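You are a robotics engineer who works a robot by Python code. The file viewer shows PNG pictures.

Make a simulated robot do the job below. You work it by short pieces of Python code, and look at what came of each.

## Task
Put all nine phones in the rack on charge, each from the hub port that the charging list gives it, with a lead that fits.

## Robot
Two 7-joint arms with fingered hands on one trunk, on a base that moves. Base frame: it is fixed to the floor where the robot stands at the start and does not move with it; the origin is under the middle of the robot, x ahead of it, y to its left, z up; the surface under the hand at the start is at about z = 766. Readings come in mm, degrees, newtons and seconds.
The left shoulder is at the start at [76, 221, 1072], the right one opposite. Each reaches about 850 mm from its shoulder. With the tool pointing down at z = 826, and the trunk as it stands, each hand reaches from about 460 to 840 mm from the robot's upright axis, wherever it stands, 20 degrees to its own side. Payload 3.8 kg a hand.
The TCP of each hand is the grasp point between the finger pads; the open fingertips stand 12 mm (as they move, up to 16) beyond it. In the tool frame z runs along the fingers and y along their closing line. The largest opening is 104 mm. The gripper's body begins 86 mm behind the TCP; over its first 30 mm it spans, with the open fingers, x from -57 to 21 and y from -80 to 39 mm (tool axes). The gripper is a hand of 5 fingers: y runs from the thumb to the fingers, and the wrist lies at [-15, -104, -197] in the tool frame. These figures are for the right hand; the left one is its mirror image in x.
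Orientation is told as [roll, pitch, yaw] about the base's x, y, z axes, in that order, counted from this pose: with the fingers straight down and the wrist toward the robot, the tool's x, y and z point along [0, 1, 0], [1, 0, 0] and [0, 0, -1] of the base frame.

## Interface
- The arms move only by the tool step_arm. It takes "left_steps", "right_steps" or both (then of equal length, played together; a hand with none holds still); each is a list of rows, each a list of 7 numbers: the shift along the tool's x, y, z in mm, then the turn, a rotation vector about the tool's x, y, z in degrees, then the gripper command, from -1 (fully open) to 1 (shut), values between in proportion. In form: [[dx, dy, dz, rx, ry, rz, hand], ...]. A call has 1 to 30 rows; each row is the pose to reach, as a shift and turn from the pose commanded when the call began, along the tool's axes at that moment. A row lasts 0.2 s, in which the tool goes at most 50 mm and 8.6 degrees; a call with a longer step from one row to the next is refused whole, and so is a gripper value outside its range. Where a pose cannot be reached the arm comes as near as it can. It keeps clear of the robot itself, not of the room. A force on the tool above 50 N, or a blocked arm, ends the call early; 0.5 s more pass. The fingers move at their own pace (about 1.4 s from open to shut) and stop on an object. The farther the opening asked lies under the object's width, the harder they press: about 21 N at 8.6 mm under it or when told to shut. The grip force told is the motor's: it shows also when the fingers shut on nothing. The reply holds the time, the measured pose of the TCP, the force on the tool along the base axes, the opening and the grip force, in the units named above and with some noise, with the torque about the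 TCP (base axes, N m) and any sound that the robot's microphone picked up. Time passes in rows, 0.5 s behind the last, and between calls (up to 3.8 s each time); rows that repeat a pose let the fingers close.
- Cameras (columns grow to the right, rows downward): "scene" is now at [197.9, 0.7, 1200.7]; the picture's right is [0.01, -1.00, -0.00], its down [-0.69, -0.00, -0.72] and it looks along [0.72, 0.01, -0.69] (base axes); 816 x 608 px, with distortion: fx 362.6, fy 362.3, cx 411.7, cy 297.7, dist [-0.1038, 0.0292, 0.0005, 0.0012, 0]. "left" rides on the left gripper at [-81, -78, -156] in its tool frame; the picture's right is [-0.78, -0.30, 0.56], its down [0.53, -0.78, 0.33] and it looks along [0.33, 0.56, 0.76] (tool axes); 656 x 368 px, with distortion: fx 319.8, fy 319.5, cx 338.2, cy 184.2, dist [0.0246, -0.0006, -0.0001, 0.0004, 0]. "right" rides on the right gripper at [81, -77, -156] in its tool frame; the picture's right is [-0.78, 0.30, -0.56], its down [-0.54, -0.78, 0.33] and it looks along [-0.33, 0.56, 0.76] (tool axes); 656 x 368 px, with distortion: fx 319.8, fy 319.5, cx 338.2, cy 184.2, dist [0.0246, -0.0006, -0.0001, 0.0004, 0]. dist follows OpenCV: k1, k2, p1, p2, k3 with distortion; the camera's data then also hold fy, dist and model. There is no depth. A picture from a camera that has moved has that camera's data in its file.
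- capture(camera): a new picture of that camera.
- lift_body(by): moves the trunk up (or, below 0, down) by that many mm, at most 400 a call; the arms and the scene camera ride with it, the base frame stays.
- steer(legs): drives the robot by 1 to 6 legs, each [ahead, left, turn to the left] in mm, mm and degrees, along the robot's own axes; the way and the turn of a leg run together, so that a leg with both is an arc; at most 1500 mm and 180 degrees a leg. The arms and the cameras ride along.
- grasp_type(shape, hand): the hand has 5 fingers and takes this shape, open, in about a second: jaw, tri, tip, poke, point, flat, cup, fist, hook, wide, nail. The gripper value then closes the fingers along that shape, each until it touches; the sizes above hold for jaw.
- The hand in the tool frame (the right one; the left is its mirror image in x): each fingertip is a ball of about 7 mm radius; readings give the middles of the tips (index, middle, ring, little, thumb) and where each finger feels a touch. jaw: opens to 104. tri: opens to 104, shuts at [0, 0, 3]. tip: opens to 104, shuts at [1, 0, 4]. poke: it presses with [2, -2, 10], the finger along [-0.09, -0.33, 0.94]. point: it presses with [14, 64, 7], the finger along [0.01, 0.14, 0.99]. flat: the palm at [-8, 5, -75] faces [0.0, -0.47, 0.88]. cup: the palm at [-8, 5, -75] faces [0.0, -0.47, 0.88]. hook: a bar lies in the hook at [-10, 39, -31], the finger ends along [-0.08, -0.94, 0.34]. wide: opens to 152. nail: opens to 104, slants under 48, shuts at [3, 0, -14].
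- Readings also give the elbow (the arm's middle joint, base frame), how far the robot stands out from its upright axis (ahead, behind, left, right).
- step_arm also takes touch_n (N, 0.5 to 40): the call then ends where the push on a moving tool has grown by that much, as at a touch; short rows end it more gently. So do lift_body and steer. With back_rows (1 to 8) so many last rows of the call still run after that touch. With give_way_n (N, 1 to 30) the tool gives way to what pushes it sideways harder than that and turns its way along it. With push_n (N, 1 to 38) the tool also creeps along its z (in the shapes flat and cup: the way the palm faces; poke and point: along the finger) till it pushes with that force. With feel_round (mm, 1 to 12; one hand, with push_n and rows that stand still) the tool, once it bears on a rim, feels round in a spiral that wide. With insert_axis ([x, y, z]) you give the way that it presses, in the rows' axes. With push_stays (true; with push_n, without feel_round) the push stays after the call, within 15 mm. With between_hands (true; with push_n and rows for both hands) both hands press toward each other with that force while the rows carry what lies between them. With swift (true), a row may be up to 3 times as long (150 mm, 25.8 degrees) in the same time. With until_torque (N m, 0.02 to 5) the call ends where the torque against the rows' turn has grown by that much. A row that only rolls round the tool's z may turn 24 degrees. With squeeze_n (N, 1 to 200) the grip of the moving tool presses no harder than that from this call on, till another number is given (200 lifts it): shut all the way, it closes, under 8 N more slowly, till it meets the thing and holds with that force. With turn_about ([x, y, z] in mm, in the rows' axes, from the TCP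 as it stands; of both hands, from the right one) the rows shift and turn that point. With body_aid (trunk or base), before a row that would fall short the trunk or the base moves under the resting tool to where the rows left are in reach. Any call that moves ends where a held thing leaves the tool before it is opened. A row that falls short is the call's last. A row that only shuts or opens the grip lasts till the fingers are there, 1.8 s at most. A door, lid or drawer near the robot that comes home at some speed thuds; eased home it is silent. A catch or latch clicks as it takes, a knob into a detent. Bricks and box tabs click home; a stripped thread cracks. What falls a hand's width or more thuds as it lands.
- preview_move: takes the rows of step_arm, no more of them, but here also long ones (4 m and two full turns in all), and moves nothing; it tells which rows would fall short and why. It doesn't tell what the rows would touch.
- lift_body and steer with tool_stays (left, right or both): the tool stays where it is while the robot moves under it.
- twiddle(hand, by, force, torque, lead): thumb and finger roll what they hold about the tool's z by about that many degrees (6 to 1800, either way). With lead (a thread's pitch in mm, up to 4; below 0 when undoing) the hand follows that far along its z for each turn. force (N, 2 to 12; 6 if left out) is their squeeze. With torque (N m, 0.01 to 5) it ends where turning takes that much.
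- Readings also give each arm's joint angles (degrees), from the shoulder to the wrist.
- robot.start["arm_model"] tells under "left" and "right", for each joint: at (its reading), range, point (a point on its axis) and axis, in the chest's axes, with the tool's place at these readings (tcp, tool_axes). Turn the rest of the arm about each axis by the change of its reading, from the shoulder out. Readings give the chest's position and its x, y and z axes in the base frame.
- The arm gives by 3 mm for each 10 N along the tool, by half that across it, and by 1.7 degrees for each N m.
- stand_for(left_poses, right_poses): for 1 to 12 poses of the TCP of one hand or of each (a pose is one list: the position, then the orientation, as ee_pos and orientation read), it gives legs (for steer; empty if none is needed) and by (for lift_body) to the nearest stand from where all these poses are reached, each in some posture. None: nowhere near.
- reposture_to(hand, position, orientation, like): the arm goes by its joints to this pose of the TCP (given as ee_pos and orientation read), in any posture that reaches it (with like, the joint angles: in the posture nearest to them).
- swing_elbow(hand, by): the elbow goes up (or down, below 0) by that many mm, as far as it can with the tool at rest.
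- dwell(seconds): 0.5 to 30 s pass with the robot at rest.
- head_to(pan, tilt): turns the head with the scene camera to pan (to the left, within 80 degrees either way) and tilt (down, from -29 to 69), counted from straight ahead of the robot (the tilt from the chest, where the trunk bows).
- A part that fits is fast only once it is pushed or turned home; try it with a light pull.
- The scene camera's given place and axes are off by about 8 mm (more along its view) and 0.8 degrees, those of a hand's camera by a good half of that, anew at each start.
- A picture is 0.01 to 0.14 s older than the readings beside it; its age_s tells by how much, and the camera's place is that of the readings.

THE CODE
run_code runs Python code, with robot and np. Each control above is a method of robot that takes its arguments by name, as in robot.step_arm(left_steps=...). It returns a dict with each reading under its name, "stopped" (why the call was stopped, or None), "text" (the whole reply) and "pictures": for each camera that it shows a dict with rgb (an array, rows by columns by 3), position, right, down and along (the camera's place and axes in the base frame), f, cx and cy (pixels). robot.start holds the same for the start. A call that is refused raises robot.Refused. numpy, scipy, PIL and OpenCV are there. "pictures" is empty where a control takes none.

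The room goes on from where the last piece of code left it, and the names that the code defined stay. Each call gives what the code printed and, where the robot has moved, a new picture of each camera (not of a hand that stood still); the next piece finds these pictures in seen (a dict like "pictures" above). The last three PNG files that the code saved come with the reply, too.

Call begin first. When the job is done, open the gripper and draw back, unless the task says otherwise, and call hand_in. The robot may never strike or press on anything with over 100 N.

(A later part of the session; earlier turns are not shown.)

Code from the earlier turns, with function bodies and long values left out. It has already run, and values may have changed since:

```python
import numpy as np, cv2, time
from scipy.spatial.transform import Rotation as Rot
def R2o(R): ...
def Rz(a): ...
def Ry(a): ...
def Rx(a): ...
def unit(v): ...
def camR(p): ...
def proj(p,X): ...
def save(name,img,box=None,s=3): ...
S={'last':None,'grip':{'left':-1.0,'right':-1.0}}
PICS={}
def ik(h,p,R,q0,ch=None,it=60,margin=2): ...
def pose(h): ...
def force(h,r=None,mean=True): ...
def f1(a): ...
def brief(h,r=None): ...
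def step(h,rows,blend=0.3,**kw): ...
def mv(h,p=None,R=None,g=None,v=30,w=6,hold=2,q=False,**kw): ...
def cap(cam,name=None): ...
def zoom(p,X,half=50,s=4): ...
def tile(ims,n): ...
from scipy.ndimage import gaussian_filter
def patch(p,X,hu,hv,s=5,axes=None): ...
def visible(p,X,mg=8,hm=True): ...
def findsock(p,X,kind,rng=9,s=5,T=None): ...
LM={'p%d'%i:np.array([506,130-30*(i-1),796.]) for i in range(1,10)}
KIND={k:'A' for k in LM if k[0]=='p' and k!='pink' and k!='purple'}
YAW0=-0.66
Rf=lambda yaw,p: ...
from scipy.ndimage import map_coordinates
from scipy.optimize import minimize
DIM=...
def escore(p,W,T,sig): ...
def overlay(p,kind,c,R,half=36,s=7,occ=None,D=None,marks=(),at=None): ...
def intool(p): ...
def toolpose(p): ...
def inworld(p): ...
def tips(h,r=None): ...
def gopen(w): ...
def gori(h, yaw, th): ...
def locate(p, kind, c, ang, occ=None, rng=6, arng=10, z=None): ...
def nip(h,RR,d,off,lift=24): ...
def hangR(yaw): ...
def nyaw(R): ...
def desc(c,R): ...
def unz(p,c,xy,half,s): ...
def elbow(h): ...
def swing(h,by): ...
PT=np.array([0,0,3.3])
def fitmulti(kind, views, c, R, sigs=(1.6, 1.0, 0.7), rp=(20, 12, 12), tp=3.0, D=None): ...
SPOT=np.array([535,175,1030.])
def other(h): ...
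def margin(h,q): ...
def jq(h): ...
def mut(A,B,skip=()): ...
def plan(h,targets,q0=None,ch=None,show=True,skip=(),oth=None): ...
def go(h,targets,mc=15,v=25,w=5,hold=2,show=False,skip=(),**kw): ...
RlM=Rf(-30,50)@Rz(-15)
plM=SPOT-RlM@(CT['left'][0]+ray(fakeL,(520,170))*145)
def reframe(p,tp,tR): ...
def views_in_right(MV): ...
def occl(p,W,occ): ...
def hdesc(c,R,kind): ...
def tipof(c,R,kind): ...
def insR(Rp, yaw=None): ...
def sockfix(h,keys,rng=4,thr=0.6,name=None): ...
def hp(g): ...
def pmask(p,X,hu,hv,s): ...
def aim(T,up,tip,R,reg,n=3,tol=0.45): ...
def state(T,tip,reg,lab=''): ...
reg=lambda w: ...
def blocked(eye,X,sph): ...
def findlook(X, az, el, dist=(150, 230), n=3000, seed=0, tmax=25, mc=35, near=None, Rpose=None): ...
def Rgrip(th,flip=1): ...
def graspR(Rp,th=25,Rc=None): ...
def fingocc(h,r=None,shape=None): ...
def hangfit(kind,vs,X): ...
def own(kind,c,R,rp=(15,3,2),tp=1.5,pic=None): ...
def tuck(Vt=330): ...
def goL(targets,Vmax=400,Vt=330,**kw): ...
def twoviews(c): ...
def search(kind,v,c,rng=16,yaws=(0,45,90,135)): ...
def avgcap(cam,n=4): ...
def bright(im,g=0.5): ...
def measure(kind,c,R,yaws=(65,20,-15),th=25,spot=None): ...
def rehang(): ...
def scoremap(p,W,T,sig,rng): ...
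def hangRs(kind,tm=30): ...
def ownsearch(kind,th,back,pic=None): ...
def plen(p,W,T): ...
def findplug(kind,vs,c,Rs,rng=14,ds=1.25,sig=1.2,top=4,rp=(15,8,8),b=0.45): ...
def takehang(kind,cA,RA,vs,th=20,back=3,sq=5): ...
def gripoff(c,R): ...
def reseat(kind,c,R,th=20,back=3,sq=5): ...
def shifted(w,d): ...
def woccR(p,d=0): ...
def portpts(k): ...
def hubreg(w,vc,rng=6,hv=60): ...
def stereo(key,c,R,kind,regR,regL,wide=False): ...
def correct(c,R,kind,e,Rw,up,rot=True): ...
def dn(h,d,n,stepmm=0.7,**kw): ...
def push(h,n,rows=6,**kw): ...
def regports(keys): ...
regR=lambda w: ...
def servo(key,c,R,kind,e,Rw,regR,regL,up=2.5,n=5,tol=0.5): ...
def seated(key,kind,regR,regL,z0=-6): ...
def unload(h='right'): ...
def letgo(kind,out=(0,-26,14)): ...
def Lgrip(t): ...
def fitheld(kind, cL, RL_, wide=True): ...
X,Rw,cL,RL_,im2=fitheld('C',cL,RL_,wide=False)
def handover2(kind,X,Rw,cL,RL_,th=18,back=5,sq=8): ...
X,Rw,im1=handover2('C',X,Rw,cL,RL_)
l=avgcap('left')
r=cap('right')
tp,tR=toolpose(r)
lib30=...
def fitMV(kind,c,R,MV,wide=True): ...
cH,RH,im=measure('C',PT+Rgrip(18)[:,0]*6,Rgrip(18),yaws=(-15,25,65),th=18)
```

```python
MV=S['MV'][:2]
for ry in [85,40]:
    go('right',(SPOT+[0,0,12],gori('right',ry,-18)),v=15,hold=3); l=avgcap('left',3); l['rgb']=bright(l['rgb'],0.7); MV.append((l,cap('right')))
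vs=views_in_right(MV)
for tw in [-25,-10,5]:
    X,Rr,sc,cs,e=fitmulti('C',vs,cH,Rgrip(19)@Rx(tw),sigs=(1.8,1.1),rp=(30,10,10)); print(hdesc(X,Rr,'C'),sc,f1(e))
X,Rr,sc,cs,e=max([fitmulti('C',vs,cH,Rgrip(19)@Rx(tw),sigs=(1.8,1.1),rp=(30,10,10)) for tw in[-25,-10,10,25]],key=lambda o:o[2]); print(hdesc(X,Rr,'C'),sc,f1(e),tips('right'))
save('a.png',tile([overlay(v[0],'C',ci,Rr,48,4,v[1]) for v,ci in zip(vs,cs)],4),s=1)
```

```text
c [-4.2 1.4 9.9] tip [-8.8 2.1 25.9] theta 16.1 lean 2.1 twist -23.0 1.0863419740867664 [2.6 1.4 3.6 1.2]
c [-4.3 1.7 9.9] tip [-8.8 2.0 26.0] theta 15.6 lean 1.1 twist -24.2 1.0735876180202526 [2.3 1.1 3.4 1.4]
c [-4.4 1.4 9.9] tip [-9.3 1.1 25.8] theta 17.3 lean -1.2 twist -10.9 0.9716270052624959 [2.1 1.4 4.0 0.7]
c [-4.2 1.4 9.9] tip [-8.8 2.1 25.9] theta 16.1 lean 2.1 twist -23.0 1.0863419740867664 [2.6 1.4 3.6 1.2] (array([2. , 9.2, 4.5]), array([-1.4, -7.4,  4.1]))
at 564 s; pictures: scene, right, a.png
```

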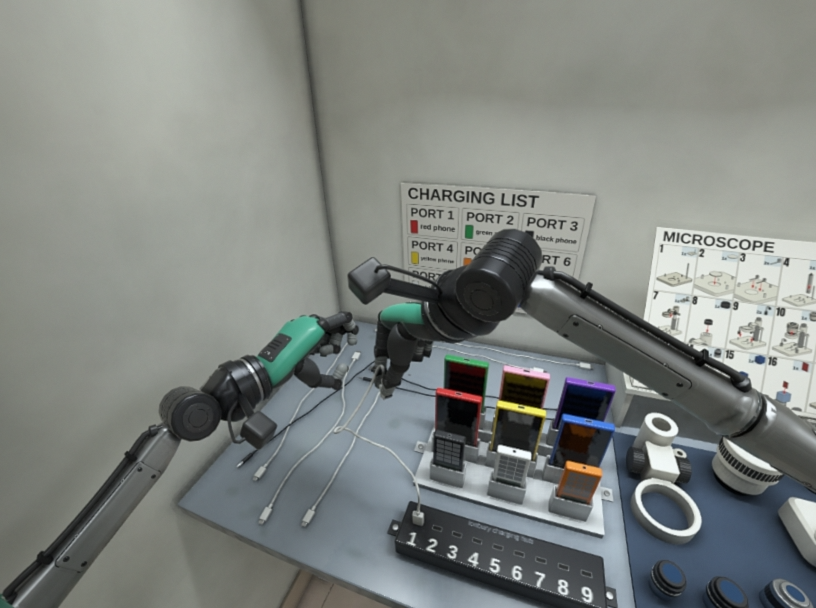

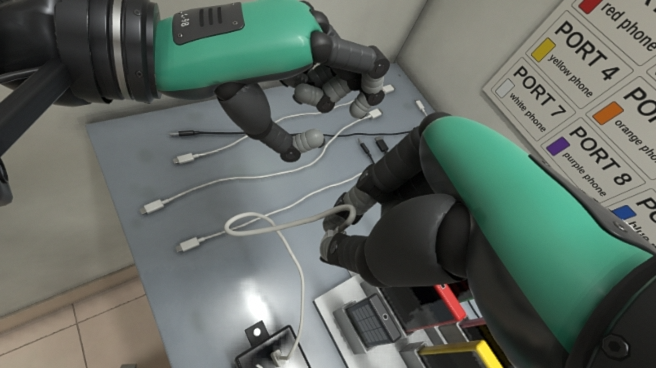

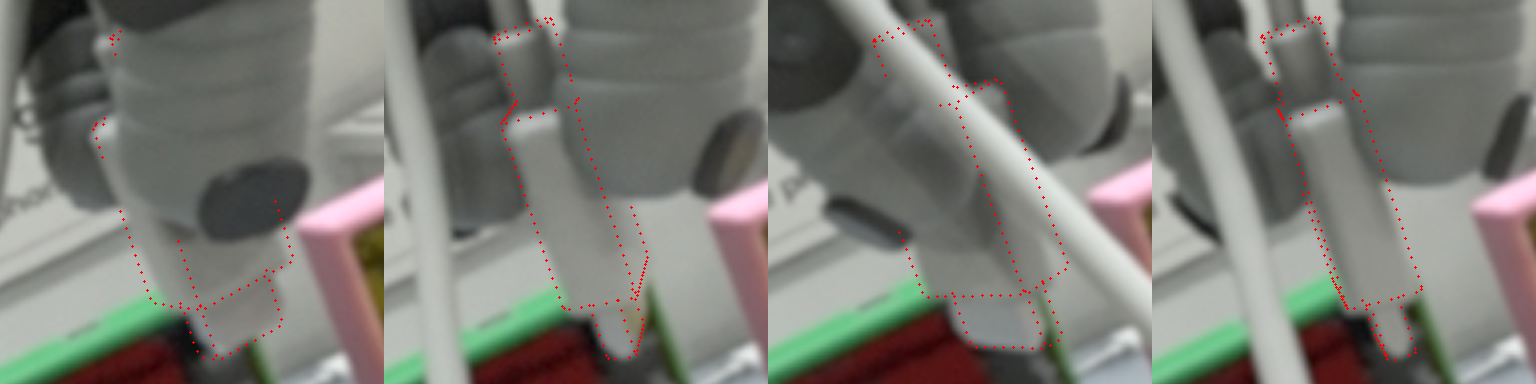

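```python
cH,RH=np.array([-4.0,1.2,9.8]),Rr; tipH=tipof(cH,RH,'C'); Ri=insR(RH); print(R2o(Ri))
key='red'; T=LM[key]
go('right',[([560,140,1050],gori('right',0,-18)),(T+[0,-26,50]-Ri@tipH,Ri),(T+[0,-26,9]-Ri@tipH,Ri)],v=12,w=4,hold=3,mc=8,show=True)
lib31 = r'''
def phoneref(key):
    w=inworld(avgcap('right',2)); Y,sc=findsock(w,LM[key],KIND[key],rng=4); hw=36 if KIND[key]=='C' else 24
    ref=dict(key=key,d=Y-LM[key],hw=hw); col=patch(w,Y+[0,hw*0.55,0],2,hw*0.25,3).reshape(-1,3).astype(float); ref['col']=np.median(col,0)
    ref['img']=patch(w,Y+[0,hw*0.5+9,0],10,hw*0.5-1,4); print('socket shift',f1(ref['d']),'sc %.2f'%sc); ref['sc']=sc
    return ref
def feat(im):
    g=np.sqrt(im.astype(np.float32)+6); g=gaussian_filter(g,(1.2,1.2,0)); return g-gaussian_filter(g,(8,8,0))
def phonereg(ref,w,rng=5):
    key=ref['key']; hw=ref['hw']; g=feat(patch(w,LM[key]+[0,hw*0.5+9,0],10+rng,hw*0.5-1+rng,4)); T=feat(ref['img'])
    m=np.zeros(T.shape[:2],np.float32); m[10:-10,8:]=1; T=T*m[...,None]
    M=cv2.matchTemplate(g,T.astype(np.float32),cv2.TM_CCORR); i,j=np.unravel_index(M.argmax(),M.shape); gg=g[i:i+T.shape[0],j:j+T.shape[1]]*m[...,None]; sc=float((gg*T).sum()/np.sqrt((gg*gg).sum()*(T*T).sum()))
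    if i in(0,M.shape[0]-1) or j in(0,M.shape[1]-1) or sc<0.4: raise RuntimeError('phone registration failed %.2f'%sc)
    def sub(a,k): return 0.5*(a[k-1]-a[k+1])/(a[k-1]-2*a[k]+a[k+1])
    return np.array([rng-(i+sub(M[:,j],i))/4,rng-(j+sub(M[i],j))/4,0]),sc
'''
open('lib31.py','w').write(lib31); exec(lib31)
ref=phoneref(key); w=inworld(cap('right')); print(phonereg(ref,w))
pR=T+[0,0,4]-Ri@tipH; qR=ik('right',pR,Ri,jq('right'))[0]
res=findlook(T+[0,0,4],(95,135),(12,32),dist=(140,200),n=14000,mc=35,Rpose=(pR,Ri,qR))
for x in res[:4]: print(f1(x[1]),f1(R2o(x[2])),np.round(x[3]).astype(int),*x[4:])
save('a.png',tile([ref['img'],patch(w,T,14,45,4)],2),s=1.5)
```

```text
[ 16.06   2.14 -23.7 ]
[560.0 140.0 1050.0] q [ 79  10 -70 104  41 -91  88] e0/0 el [ 419 -245 1128] index-o.index:60 index-red:146 index-green:157 
[663.4 79.7 1000.8] q [ 78   9 -72  86  35 -91  96] e0/0 el [ 418 -240 1122] index-green:56 index-pink:60 curl-pink:77 
[663.4 79.7 959.8] q [ 74   9 -74  85  32 -88  98] e0/0 el [ 412 -242 1105] index-green:22 index-pink:29 curl-pink:39 
socket shift [-0.5 1.0 0.0] sc 0.92
(array([-0.55,  0.97,  0.  ]), 0.9968234896659851)
[752.8 195.5 902.1] [0.8 -41.8 -29.1] [ 28  37 -26  85  81 -18 -41] [546.  65.] 141 134 15 (71, 'cam', 'o.thumb')
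[753.5 191.9 926.0] [-6.4 -39.3 -23.3] [ 28  34 -20  87  69 -26 -26] [592. 156.] 150 133 29 (61, 'cam', 'o.thumb')
[744.0 177.1 891.7] [-21.1 -36.7 -15.8] [ 27  32 -20  81  85 -27 -33] [541. 142.] 145 132 23 (66, 'cam', 'o.thumb')
[748.4 197.2 900.9] [-22.2 -40.8 -10.5] [ 25  33 -19  83  88 -21 -36] [597. 143.] 152 130 20 (76, 'cam', 'o.thumb')
at 571 s; pictures: scene, right, a.png
```

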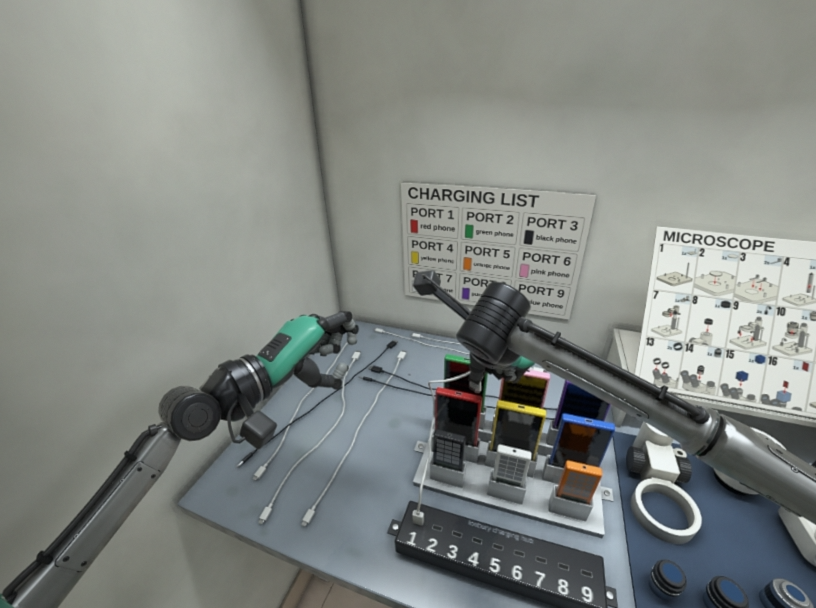

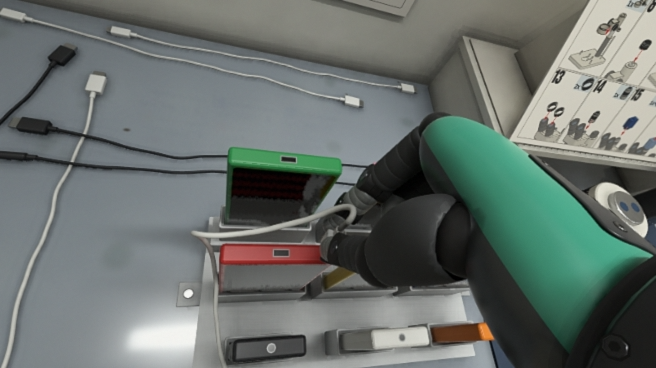

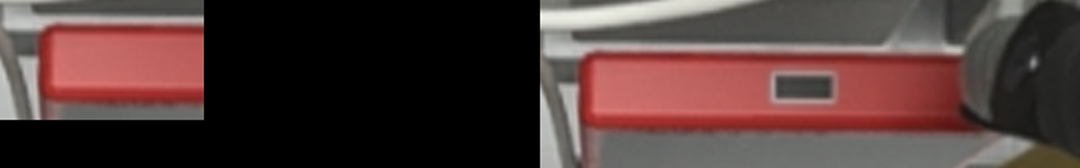

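```python
res=findlook(T+[0,0,4],(100,120),(18,32),dist=(140,200),n=14000,mc=35,Rpose=(pR,Ri,qR))
for x in res[:2]: print(f1(x[1]),f1(R2o(x[2])),np.round(x[3]).astype(int),*x[4:])
x=res[0]; LOOK2=(x[1],x[2])
goL([((pose('left')[0]+x[1])/2+[0,50,20],Rot.from_matrix([pose('left')[1],x[2]]).mean().as_matrix()),LOOK2],v=15,w=4,hold=3)
wl=inworld(avgcap('left',3)); wl['rgb']=bright(wl['rgb'],0.6); regL=regports([key]); print(regL(wl))
lib32 = r'''
def side(key,c,R,kind,regR,regL,wide=False,rot=True,keep=None):
    # the plug is fitted in the left view alone; its place along that view comes from the right hand's reckoning
    T=LM[key]; r=avgcap('right',2); l=avgcap('left',3); wr=inworld(r); wl=inworld(l); tp,tR=toolpose(r); d,sc=regR(wr)
    wl['rgb']=bright(wl['rgb'],0.6); dl,scl=regL(wl); wl=shifted(wl,dl); occ=woccR(r,d); c0=tp-d+tR@c; Rw=tR@R
    Rs=[Rw@Rx(a)@Rz(b)@Ry(g) for a in([-10,0,10] if wide and kind!='B' else [0]) for b in([-6,0,6] if wide else [0]) for g in ([-6,0,6] if wide else [0])]
    X,Rw,sc2,cs,e=findplug(kind,[(wl,occ)],c0,Rs,rng=3.5,ds=0.7,top=3 if wide else 1,rp=(6,3,3))
    u=unit(X-wl['position']); X=X+u*((c0-X)@u)
    cc,RR=tR.T@(X-(tp-d)),tR.T@Rw; err=tipof(X,Rw,kind)-T
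    print('tip-socket',f1(err),'tilt',f1(np.degrees(Rw[:2,0])),'yaw %.1f'%(nyaw(Rw)-YAW0),'| sc %.2f'%sc2,'seen-reckoned',f1(X-c0),'reg R',f1(d[:2]),'%.2f'%sc,'L',f1(dl[:2]),'%.2f'%scl,'| theta'+hdesc(cc,RR,kind).split('theta')[1])
    return cc,RR,err,Rw,tile([overlay(shifted(wr,d),kind,X,Rw,32,6,occ,marks=portpts(key)),overlay(wl,kind,X,Rw,48,4,occ,marks=portpts(key),at=X+Rw[:,0]*7)],2)
'''
open('lib32.py','w').write(lib32); exec(lib32)
regR=lambda w:phonereg(ref,w)
go('right',(T+ref['d']+[0,0,7]-Ri@tipH,Ri),v=8,hold=3,mc=8)
c5,R5,e5,Rw,im=side(key,cH,RH,'C',regR,regL,wide=True); save('a.png',im,s=1)
```

```text
[755.0 175.6 877.2] [-18.8 -31.1 -26.3] [ 37  30 -24  69  93 -39 -44] [561. 100.] 146 118 23 (75, 'cam', 'o.thumb')
[756.4 177.3 879.5] [-12.9 -24.7 -30.5] [ 41  30 -26  69  81 -44 -36] [564.  98.] 142 117 31 (63, 'cam', 'o.thumb')
(array([-0.49,  3.46,  0.  ]), 0.6226717233657837)
tip-socket [-0.1 -0.6 4.9] tilt [-4.9 -4.8] yaw -3.2 | sc 0.95 seen-reckoned [0.8 1.0 -1.7] reg R [-2.2 1.6] 0.81 L [-0.5 3.5] 0.00 | theta 22.5 lean -0.6 twist -19.9
at 578 s; pictures: scene, right, left, a.png
```

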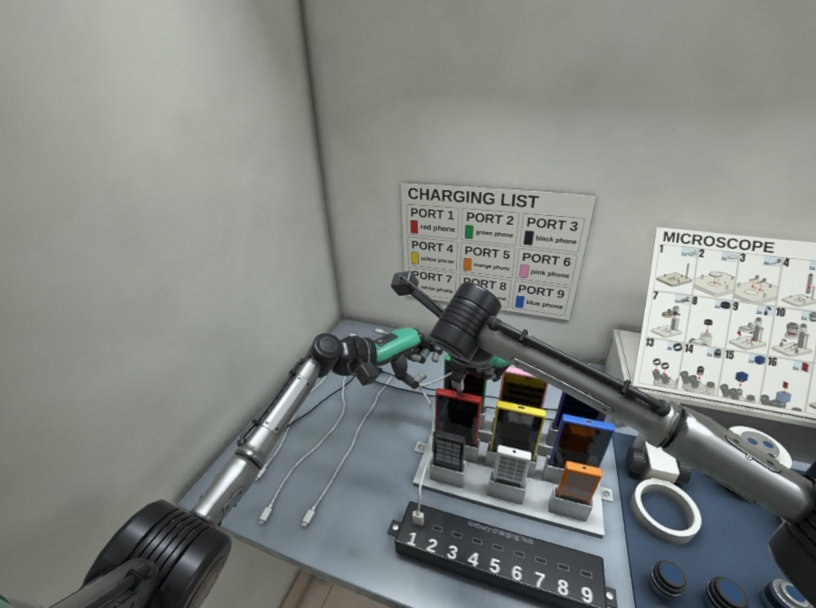

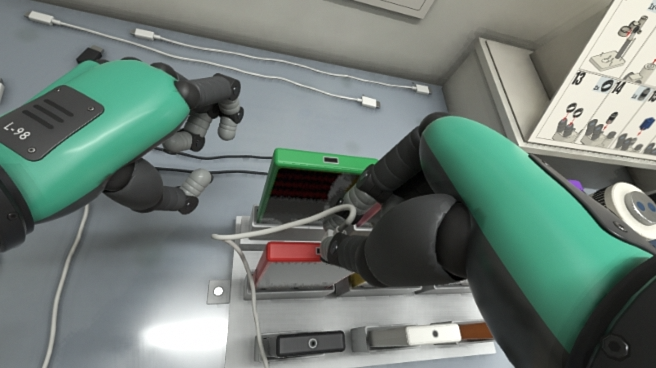

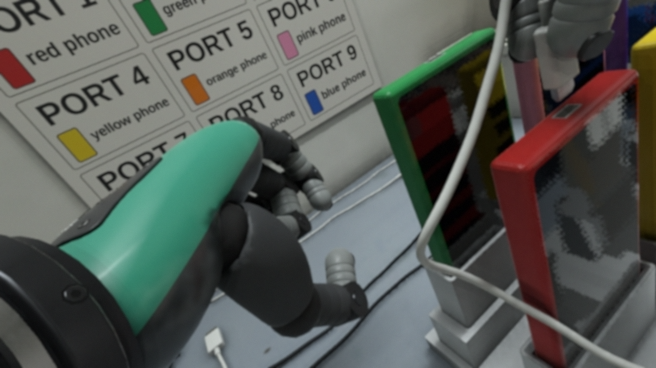

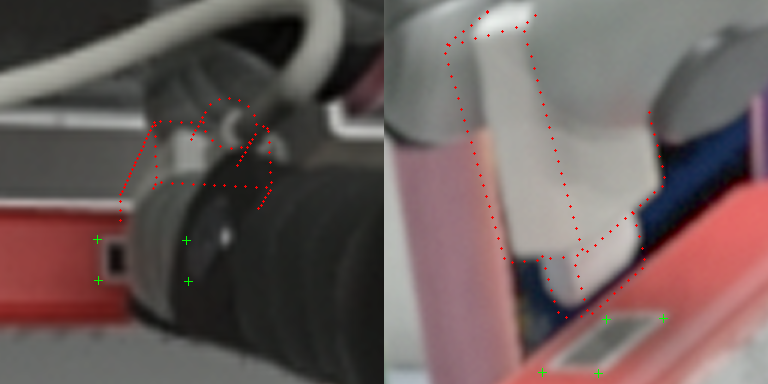

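```python
lib33 = r'''
def plug_edges(kind,eye,D=None,ds=1.0):
    d=D or DIM[kind]; L=d['L']
    if kind=='B': P=[(-L/2,L/2,d['W']/2,d['W']/2,d['W']/2),(L/2,L/2+d['sl'],d['sw']/2,d['sw']/2,d['sw']/2)]
    else: P=[(-L/2,L/2,d['W']/2,d['H']/2,d.get('rc',1.2)),(L/2,L/2+d['sl'],d['sw']/2,d['sh']/2,min(d['sh']/2,d.get('src',1.2)))]
    P.append((-L/2-d['rl'],-L/2,d['rr'],d['rr'],d['rr']))
    pts=[];tan=[];pid=[]
    def add(a,b,i):
        a=np.array(a,float);b=np.array(b,float); ln=np.linalg.norm(b-a)
        if ln<0.5: return
        n=max(2,int(ln/ds)); t=(np.arange(n)+.5)/n; pts.append(a+(b-a)*t[:,None]); tan.append(np.tile((b-a)/ln,(n,1))); pid.append(np.full(n,i))
    e=unit(eye[1:]); nn=np.array([-e[1],e[0]])
    for i,(x0,x1,hy,hz,rc) in enumerate(P):
        core=np.array([hy-rc,hz-rc]); ch=0.4 if i<2 else 0
        for s in(-1,1):
            q=np.sign(s*nn)*core+rc*s*nn; add([x0+ch,*q],[x1-ch,*q],i)
        if i==0 and kind!='B' and min(abs(e))>0.25:
            q=np.sign(e)*(core+rc*0.707); add([x0+1,*q],[x1-1,*q],i)
        for x in((x0,x1) if i==0 else (x1,) if i==1 else (x0,)):
            k=0.3 if i<2 else 0
            for s in(-1,1): add([x,s*(hy-k),-core[1]],[x,s*(hy-k),core[1]],i); add([x,-core[0],s*(hz-k)],[x,core[0],s*(hz-k)],i)
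            m=max(4,int(2*np.pi*rc/ds/4)*4); a=(np.arange(m)+.5)*2*np.pi/m; c_,s_=np.cos(a),np.sin(a)
            pts.append(np.c_[np.full(m,x),np.sign(c_)*core[0]+(rc-k)*c_,np.sign(s_)*core[1]+(rc-k)*s_]); tan.append(np.c_[np.zeros(m),-s_,c_]); pid.append(np.full(m,i))
    pts=np.vstack(pts); tan=np.vstack(tan); pid=np.concatenate(pid)
    v=eye-pts; v/=np.linalg.norm(v,axis=1)[:,None]; vis=np.ones(len(pts),bool)
    for s in(1.0,2,3.5,6,9,13,18):
        Q=pts+v*s
        for x0,x1,hy,hz,rc in P:
            vis&=~((Q[:,0]>x0+.1)&(Q[:,0]<x1-.1)&(np.hypot(np.maximum(abs(Q[:,1])-hy+rc,0),np.maximum(abs(Q[:,2])-hz+rc,0))<rc-.15))
    return pts[vis],tan[vis],pid[vis]
def fitdims(kind,items,keys,rounds=2):
    # items: [view, occluders, centre, axes]
    D=dict(DIM[kind])
    for it in range(rounds):
        for o in items:
            X,R,sc,_,_=fitmulti(kind,[(o[0],o[1])],o[2],o[3],sigs=(1.2,0.8),rp=o[4],D=D); o[2],o[3]=X,R
        def tot(D):
            s=0
            for p,occ,c,R,_ in items:
                pts,tan,pid=plug_edges(kind,R.T@(p['position']-c),D,ds=0.5); W=pts@R.T+c; k=occl(p,W,occ); s+=escore(p,W[k],tan[k]@R.T,0.7)/k.sum()
            return s/len(items)
        for k in keys:
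            vals=D[k]+np.arange(-1.0,1.01,0.1); vals=vals[vals>0.4]; D[k]=round(float(vals[np.argmax([tot(dict(D,**{k:v})) for v in vals])]),2)
        print(D,round(tot(D),3))
    return D
'''
open('lib33.py','w').write(lib33); exec(lib33)
DIM['C'].update(rc=1.2,src=1.2); DIM['A'].update(rc=1.2,src=0.8)
items=[[inworld(PICS[n]),None,locate(inworld(PICS[n]),'C',[458,225],174,arng=0)[0],Rz(174),(1,1,5)] for n in ['v7','v6','s4','t1']]
items+=[[v[0],v[1],ci,Rr,(5,5,5)] for v,ci in [(vs[i],cs_) for i,cs_ in zip((0,1,3),[cH]*3)]]
D=fitdims('C',items,['L','W','H','sl','sw','sh','rl','rr','rc'],3)
save('a.png',tile([overlay(o[0],'C',o[2],o[3],32 if i<4 else 48,6 if i<4 else 4,o[1],D=D) for i,o in enumerate(items)],4),s=1)
```

```text
{'L': 20.2, 'W': 11.2, 'H': 6.4, 'sl': 6.2, 'sw': 8.2, 'sh': 3.1, 'rl': 7.7, 'rr': 2.5, 'rc': 1.2, 'src': 1.2} 1.246
{'L': 20.3, 'W': 11.2, 'H': 6.1, 'sl': 6.0, 'sw': 7.8, 'sh': 3.3, 'rl': 7.8, 'rr': 2.4, 'rc': 1.4, 'src': 1.2} 1.277
{'L': 20.3, 'W': 11.4, 'H': 5.8, 'sl': 6.0, 'sw': 7.8, 'sh': 3.2, 'rl': 7.9, 'rr': 2.4, 'rc': 1.4, 'src': 1.2} 1.29
at 578 s; pictures: a.png
```

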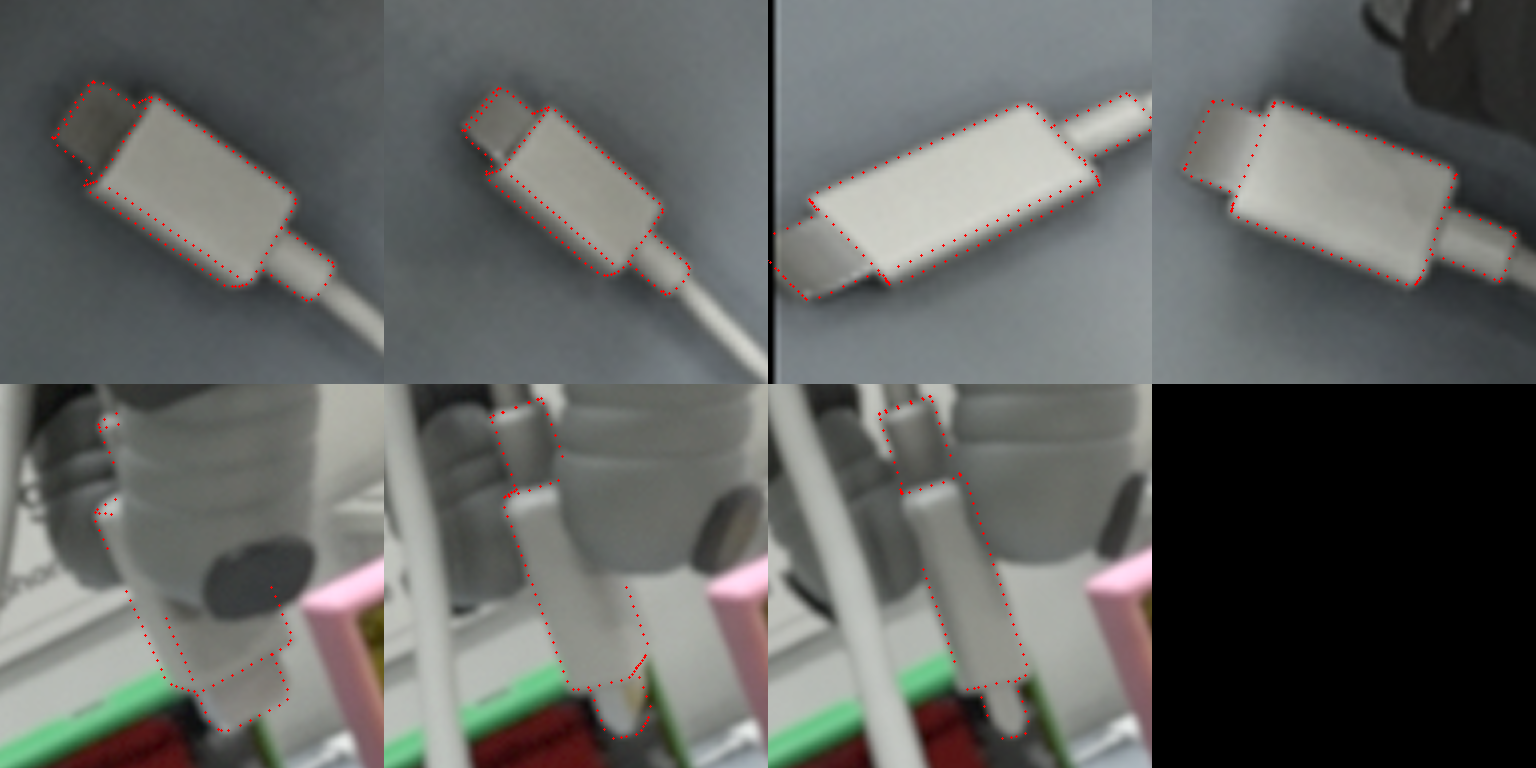

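```python
DIM['C'].update(L=20.3,W=11.4,H=5.9,sl=6.0,sw=8.0,sh=2.8,rl=7.9,rr=2.4,rc=1.4,src=1.4)
lib34 = r'''
SOCK={'A':[(3.7,7.5),(2.9,6.7)],'C':[(2.6,5.3),(1.8,4.5)],'B':[(3.1,3.1),(2.3,2.3)]}
def sockedges(k):
    W=[];T=[]
    for hu,hv in SOCK[KIND[k]]:
        if KIND[k]=='B':
            a=np.arange(32)*np.pi/16; W.append(np.c_[hu*np.cos(a),hu*np.sin(a),0*a]); T.append(np.c_[-np.sin(a),np.cos(a),0*a]); continue
        for s in(-1,1):
            t=np.arange(-hv+.25,hv,0.5); W.append(np.c_[s*hu+0*t,t,0*t]); T.append(np.tile([0,1.,0],(len(t),1)))
            t=np.arange(-hu+.25,hu,0.5); W.append(np.c_[t,s*hv+0*t,0*t]); T.append(np.tile([1.,0,0],(len(t),1)))
    return np.vstack(W)@Rz(YAW0).T+LM[k],np.vstack(T)@Rz(YAW0).T
def portpts(k):
    hu,hv=SOCK[KIND[k]][0]
    return [LM[k]+Rz(YAW0)@v for v in([[a*hu,b*hv,0] for a in(-1,1) for b in(-1,1)] if KIND[k]!='B' else [[hu,0,0],[-hu,0,0],[0,hu,0],[0,-hu,0]])]
def regsock(w,keys,rng=3.0):
    # sideways shift (square to the view) that lays the mapped outlines on the picture
    keys=[k for k in keys if visible(w,LM[k],6)]; E=[sockedges(k) for k in keys]; W=np.vstack([e[0] for e in E]); T=np.vstack([e[1] for e in E])
    u=unit(W.mean(0)-w['position']); a=unit(np.cross(u,[0,0,1.])); b=np.cross(u,a); g=np.arange(-rng,rng+.01,0.4)
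    sc=lambda x,sig:escore(w,W+a*x[0]+b*x[1],T,sig)/len(W)
    x=max(((i,j) for i in g for j in g),key=lambda x:sc(x,0.8)-0.004*(x[0]**2+x[1]**2))
    s=minimize(lambda x:-sc(x,0.7),x,method='Nelder-Mead',options=dict(initial_simplex=np.array(x)+np.array([[0,0],[.3,0],[0,.3]]),xatol=0.02))
    return a*s.x[0]+b*s.x[1],-s.fun
def lockL(keys,show=True):
    wl=inworld(avgcap('left',4)); wl['rgb']=bright(wl['rgb'],0.6); d,sc=regsock(wl,keys); pos=wl['position']-d; R=camR(wl); print('left lock',f1(d),'%.2f'%sc)
    def f(w):
        w['right'],w['down'],w['along']=R.T; return w['position']-pos,sc
    im=zoom(shifted(wl,d),LM[keys[0]],24,8).copy(); u0=proj(shifted(wl,d),LM[keys[0]])
    for m in portpts(keys[0]):
        u=(proj(shifted(wl,d),m)-u0+24)*8; cv2.drawMarker(im,(int(u[0]),int(u[1])),(0,255,0),0,9,1)
    return f,im
'''
open('lib34.py','w').write(lib34); exec(lib34)
regL,im0=lockL([key])
X,Rr,sc,cs,e=fitmulti('C',[vs[i] for i in(0,1,3)],cH,Rgrip(17)@Rx(-22),sigs=(1.8,1.1),rp=(30,10,10)); print(hdesc(X,Rr,'C'),sc,f1(e))
cH,RH=X,Rr
c5,R5,e5,Rw,im=side(key,cH,RH,'C',regR,regL,wide=True); save('a.png',np.hstack([im0,im]),s=1)
```

```text
left lock [2.6 1.3 0.1] 1.02
c [-6.0 3.1 10.2] tip [-9.1 2.3 26.0] theta 11.0 lean -3.0 twist -20.5 1.2067184797876245 [1.0 0.1 1.0]
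tip-socket [-0.4 -3.3 3.5] tilt [-2.7 -3.0] yaw -12.7 | sc 1.07 seen-reckoned [-1.2 0.2 -2.6] reg R [-2.2 1.6] 0.81 L [2.6 1.3] 1.02 | theta 19.9 lean 0.8 twist -10.3
at 578 s; pictures: a.png
```

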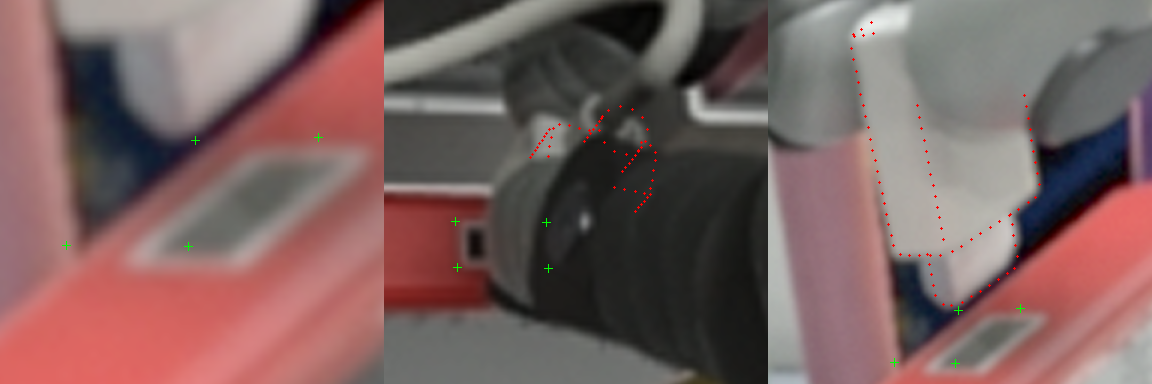

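```python
lib35 = r'''
def sockregions(k):
    (ou,ov),(iu,iv)=SOCK[KIND[k]]; g=np.mgrid[-ou-1.5:ou+1.51:0.25,-ov-1.5:ov+1.51:0.25].reshape(2,-1).T
    if KIND[k]=='B': r=np.hypot(g[:,0],g[:,1]); di,do=r-iu,r-ou
    else: di=np.maximum(abs(g[:,0])-iu,abs(g[:,1])-iv); do=np.maximum(abs(g[:,0])-ou,abs(g[:,1])-ov)
    return np.c_[g,np.zeros(len(g))]@Rz(YAW0).T+LM[k],di,do
def regsock(w,keys,rng=3.0):
    keys=[k for k in keys if visible(w,LM[k],6)]; E=[sockregions(k) for k in keys]; W=np.vstack([e[0] for e in E]); di=np.concatenate([e[1] for e in E]); do=np.concatenate([e[2] for e in E])
    k=do<1.5; W,di,do=W[k],di[k],do[k]; sm=lambda x:0.5+0.5*np.tanh(x/0.5); A=np.c_[1-sm(di),sm(di)-sm(do),sm(do)]; Pi=np.linalg.pinv(A)
    u=unit(W.mean(0)-w['position']); a=unit(np.cross(u,[0,0,1.])); b=np.cross(u,a); g=np.arange(-rng,rng+.01,0.35); img=w['rgb'].astype(np.float32)
    def sc(x):
        uv=proj(w,W+a*x[0]+b*x[1]); Y=np.stack([map_coordinates(img[...,c],[uv[:,1],uv[:,0]],order=1) for c in range(3)],1)
        C=Pi@Y; r2=1-((Y-A@C)**2).sum()/(((Y-Y.mean(0))**2).sum()+1e-6); return r2 if C[1].mean()>C[0].mean() else r2*0.3
    x=max(((i,j) for i in g for j in g),key=sc)
    s=minimize(lambda x:-sc(x),x,method='Nelder-Mead',options=dict(initial_simplex=np.array(x)+np.array([[0,0],[.3,0],[0,.3]]),xatol=0.02))
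    return a*s.x[0]+b*s.x[1],-s.fun
'''
open('lib35.py','w').write(lib35); exec(lib35)
regL,im0=lockL([key])
cH,RH=np.array([-4.2,1.2,9.9]),Rgrip(17)@Rx(-20)
c5,R5,e5,Rw,im=stereo(key,cH,RH,'C',regR,regL,wide=True); save('a.png',np.hstack([im0,im]),s=1)
```

```text
left lock [0.6 0.8 -0.9] 0.63
tip-socket [2.9 -6.4 2.8] tilt [-5.5 1.2] yaw -14.3 | sc 1.07 [0.9 1.9] reg R [-2.2 1.6] 0.81 L [0.6 0.8] 0.63 | c [-9.4 7.4 12.5]  theta 17.2 lean -3.5 twist -8.7
at 578 s; pictures: a.png
```

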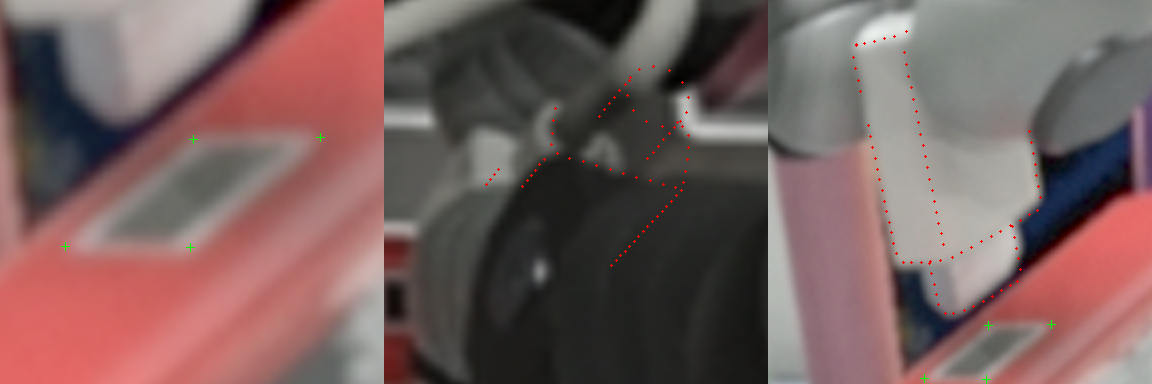

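```python
import inspect, os
import re,glob,ast
os.chdir('/workdir/runs/start0') if os.path.isdir('/workdir/runs/start0') else None
print(os.getcwd())
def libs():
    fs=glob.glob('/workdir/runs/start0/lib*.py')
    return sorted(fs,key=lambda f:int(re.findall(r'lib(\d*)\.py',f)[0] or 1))
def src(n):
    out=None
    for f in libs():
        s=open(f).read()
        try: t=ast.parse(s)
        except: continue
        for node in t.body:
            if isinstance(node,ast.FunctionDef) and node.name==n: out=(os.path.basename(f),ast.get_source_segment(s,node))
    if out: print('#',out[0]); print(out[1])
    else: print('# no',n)
for n in ['side','correct','dn','push','unload','letgo','stereo','lockL','findlook','phonereg','phoneref','tipof','insR','step','mv','go','goL']: src(n)
```

```text
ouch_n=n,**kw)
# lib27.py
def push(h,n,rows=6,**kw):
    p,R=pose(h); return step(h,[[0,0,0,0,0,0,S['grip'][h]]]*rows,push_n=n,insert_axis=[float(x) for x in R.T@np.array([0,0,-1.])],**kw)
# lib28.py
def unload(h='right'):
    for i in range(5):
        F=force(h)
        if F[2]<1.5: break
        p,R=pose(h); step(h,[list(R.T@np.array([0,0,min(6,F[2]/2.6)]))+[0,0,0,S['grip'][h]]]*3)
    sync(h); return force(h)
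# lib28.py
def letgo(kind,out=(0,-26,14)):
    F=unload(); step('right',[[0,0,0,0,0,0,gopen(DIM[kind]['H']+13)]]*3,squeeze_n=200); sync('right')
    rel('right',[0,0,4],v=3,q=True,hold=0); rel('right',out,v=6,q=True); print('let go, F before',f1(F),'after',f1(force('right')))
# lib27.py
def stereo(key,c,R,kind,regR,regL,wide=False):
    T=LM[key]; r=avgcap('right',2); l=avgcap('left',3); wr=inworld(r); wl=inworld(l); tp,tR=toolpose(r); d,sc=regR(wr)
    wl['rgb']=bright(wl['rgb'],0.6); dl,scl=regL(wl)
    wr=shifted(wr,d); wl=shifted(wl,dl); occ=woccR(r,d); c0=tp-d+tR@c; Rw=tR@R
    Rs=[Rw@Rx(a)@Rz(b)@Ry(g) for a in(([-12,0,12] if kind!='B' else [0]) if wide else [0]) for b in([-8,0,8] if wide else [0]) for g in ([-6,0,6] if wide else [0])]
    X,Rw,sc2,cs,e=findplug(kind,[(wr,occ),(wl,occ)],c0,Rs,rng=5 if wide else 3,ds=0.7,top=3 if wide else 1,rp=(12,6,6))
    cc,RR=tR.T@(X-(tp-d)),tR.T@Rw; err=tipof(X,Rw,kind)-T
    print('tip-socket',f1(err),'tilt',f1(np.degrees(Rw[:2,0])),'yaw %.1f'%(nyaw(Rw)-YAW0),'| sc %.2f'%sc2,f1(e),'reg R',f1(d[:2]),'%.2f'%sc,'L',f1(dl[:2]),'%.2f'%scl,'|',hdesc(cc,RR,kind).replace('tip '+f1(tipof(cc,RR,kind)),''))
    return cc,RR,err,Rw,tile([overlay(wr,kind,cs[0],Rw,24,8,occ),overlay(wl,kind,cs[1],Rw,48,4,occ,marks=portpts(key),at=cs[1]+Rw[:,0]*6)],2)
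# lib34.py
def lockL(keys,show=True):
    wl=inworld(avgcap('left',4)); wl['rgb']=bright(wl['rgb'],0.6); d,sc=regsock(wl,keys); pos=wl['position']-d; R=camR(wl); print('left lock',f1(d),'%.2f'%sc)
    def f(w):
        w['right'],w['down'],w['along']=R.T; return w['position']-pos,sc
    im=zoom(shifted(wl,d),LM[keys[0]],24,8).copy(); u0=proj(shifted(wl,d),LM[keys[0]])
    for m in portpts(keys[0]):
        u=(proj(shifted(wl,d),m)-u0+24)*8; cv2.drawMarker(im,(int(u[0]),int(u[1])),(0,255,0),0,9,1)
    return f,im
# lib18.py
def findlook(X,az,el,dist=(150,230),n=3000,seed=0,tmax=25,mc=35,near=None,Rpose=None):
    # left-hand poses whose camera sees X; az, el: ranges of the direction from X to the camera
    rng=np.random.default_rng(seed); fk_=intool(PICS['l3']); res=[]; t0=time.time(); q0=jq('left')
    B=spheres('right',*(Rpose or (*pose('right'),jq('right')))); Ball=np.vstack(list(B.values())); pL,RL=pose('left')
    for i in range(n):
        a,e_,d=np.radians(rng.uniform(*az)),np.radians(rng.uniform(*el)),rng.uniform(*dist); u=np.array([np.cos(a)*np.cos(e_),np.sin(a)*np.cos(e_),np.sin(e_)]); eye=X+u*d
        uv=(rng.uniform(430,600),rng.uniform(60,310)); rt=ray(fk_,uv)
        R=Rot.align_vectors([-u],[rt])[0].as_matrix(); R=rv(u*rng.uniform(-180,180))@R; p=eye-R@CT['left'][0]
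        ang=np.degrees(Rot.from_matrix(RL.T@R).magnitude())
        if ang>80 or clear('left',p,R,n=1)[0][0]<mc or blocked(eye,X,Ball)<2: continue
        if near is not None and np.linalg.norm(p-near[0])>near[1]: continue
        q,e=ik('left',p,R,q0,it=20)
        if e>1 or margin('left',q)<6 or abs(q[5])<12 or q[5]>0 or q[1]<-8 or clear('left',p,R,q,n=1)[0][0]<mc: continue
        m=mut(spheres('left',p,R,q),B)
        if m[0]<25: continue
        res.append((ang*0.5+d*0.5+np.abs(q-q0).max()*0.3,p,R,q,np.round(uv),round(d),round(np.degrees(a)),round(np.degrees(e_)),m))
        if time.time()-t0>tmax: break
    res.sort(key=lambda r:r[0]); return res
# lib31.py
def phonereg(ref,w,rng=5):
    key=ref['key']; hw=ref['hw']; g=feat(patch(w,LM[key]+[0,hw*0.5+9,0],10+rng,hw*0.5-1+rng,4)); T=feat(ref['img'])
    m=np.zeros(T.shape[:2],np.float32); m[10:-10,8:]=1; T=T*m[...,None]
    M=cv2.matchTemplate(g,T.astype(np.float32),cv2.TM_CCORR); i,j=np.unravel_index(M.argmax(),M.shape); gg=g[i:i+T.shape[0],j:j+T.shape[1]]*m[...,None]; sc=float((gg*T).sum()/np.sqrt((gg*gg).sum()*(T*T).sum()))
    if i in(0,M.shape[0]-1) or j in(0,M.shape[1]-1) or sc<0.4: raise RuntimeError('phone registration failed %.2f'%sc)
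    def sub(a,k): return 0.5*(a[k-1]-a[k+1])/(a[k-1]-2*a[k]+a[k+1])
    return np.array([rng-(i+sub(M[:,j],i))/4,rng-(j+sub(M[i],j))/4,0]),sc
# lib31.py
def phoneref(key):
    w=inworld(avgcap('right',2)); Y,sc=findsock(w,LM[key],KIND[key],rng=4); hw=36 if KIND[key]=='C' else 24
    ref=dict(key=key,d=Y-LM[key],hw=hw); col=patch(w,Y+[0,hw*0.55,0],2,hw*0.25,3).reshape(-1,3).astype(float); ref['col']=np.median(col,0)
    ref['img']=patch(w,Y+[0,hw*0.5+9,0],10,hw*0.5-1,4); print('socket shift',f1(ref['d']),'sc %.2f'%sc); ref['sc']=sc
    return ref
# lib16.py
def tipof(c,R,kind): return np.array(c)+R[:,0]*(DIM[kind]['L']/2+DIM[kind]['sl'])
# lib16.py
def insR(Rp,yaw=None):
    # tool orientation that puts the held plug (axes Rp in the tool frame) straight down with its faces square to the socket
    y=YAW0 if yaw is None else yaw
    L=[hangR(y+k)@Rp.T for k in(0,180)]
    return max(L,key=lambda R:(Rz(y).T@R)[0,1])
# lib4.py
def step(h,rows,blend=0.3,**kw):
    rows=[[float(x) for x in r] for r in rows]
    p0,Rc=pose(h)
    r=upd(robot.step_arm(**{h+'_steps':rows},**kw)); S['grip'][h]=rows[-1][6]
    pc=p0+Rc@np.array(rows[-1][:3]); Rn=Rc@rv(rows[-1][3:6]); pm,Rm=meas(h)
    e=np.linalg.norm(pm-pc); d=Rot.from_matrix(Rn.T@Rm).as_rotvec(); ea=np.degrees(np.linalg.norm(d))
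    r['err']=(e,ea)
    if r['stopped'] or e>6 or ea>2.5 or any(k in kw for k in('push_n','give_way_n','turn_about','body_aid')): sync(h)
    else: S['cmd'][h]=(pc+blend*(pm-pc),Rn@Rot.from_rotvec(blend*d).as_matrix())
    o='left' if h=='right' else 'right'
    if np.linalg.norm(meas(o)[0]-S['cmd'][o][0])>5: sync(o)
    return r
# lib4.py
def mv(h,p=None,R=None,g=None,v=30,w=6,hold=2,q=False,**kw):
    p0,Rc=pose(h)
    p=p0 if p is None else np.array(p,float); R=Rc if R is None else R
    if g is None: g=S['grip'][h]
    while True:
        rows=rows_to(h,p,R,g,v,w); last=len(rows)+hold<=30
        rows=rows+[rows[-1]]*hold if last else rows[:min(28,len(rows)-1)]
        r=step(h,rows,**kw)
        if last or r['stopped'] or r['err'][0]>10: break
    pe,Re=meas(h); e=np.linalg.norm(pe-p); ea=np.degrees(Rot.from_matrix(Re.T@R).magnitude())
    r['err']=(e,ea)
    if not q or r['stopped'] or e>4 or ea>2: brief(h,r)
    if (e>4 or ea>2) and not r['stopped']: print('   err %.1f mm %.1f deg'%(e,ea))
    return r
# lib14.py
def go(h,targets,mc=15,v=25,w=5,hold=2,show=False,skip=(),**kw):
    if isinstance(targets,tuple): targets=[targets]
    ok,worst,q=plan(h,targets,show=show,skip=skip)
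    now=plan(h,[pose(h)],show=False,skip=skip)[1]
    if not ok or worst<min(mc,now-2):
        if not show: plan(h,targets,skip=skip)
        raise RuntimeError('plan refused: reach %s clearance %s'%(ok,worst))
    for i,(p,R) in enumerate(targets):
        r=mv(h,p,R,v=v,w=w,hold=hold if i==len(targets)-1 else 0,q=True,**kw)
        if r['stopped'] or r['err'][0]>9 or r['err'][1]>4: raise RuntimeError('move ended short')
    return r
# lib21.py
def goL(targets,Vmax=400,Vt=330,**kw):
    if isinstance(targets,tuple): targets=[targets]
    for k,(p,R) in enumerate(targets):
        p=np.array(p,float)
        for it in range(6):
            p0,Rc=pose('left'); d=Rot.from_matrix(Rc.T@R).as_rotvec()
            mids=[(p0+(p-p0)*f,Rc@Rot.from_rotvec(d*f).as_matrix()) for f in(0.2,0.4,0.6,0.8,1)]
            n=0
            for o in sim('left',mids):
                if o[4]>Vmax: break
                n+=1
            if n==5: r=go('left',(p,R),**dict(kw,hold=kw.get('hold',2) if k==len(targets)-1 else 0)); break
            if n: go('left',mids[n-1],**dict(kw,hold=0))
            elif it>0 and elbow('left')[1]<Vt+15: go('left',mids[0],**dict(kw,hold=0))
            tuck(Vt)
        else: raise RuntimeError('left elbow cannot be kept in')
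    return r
at 578 s; pictures: none, as the robot has not moved
```

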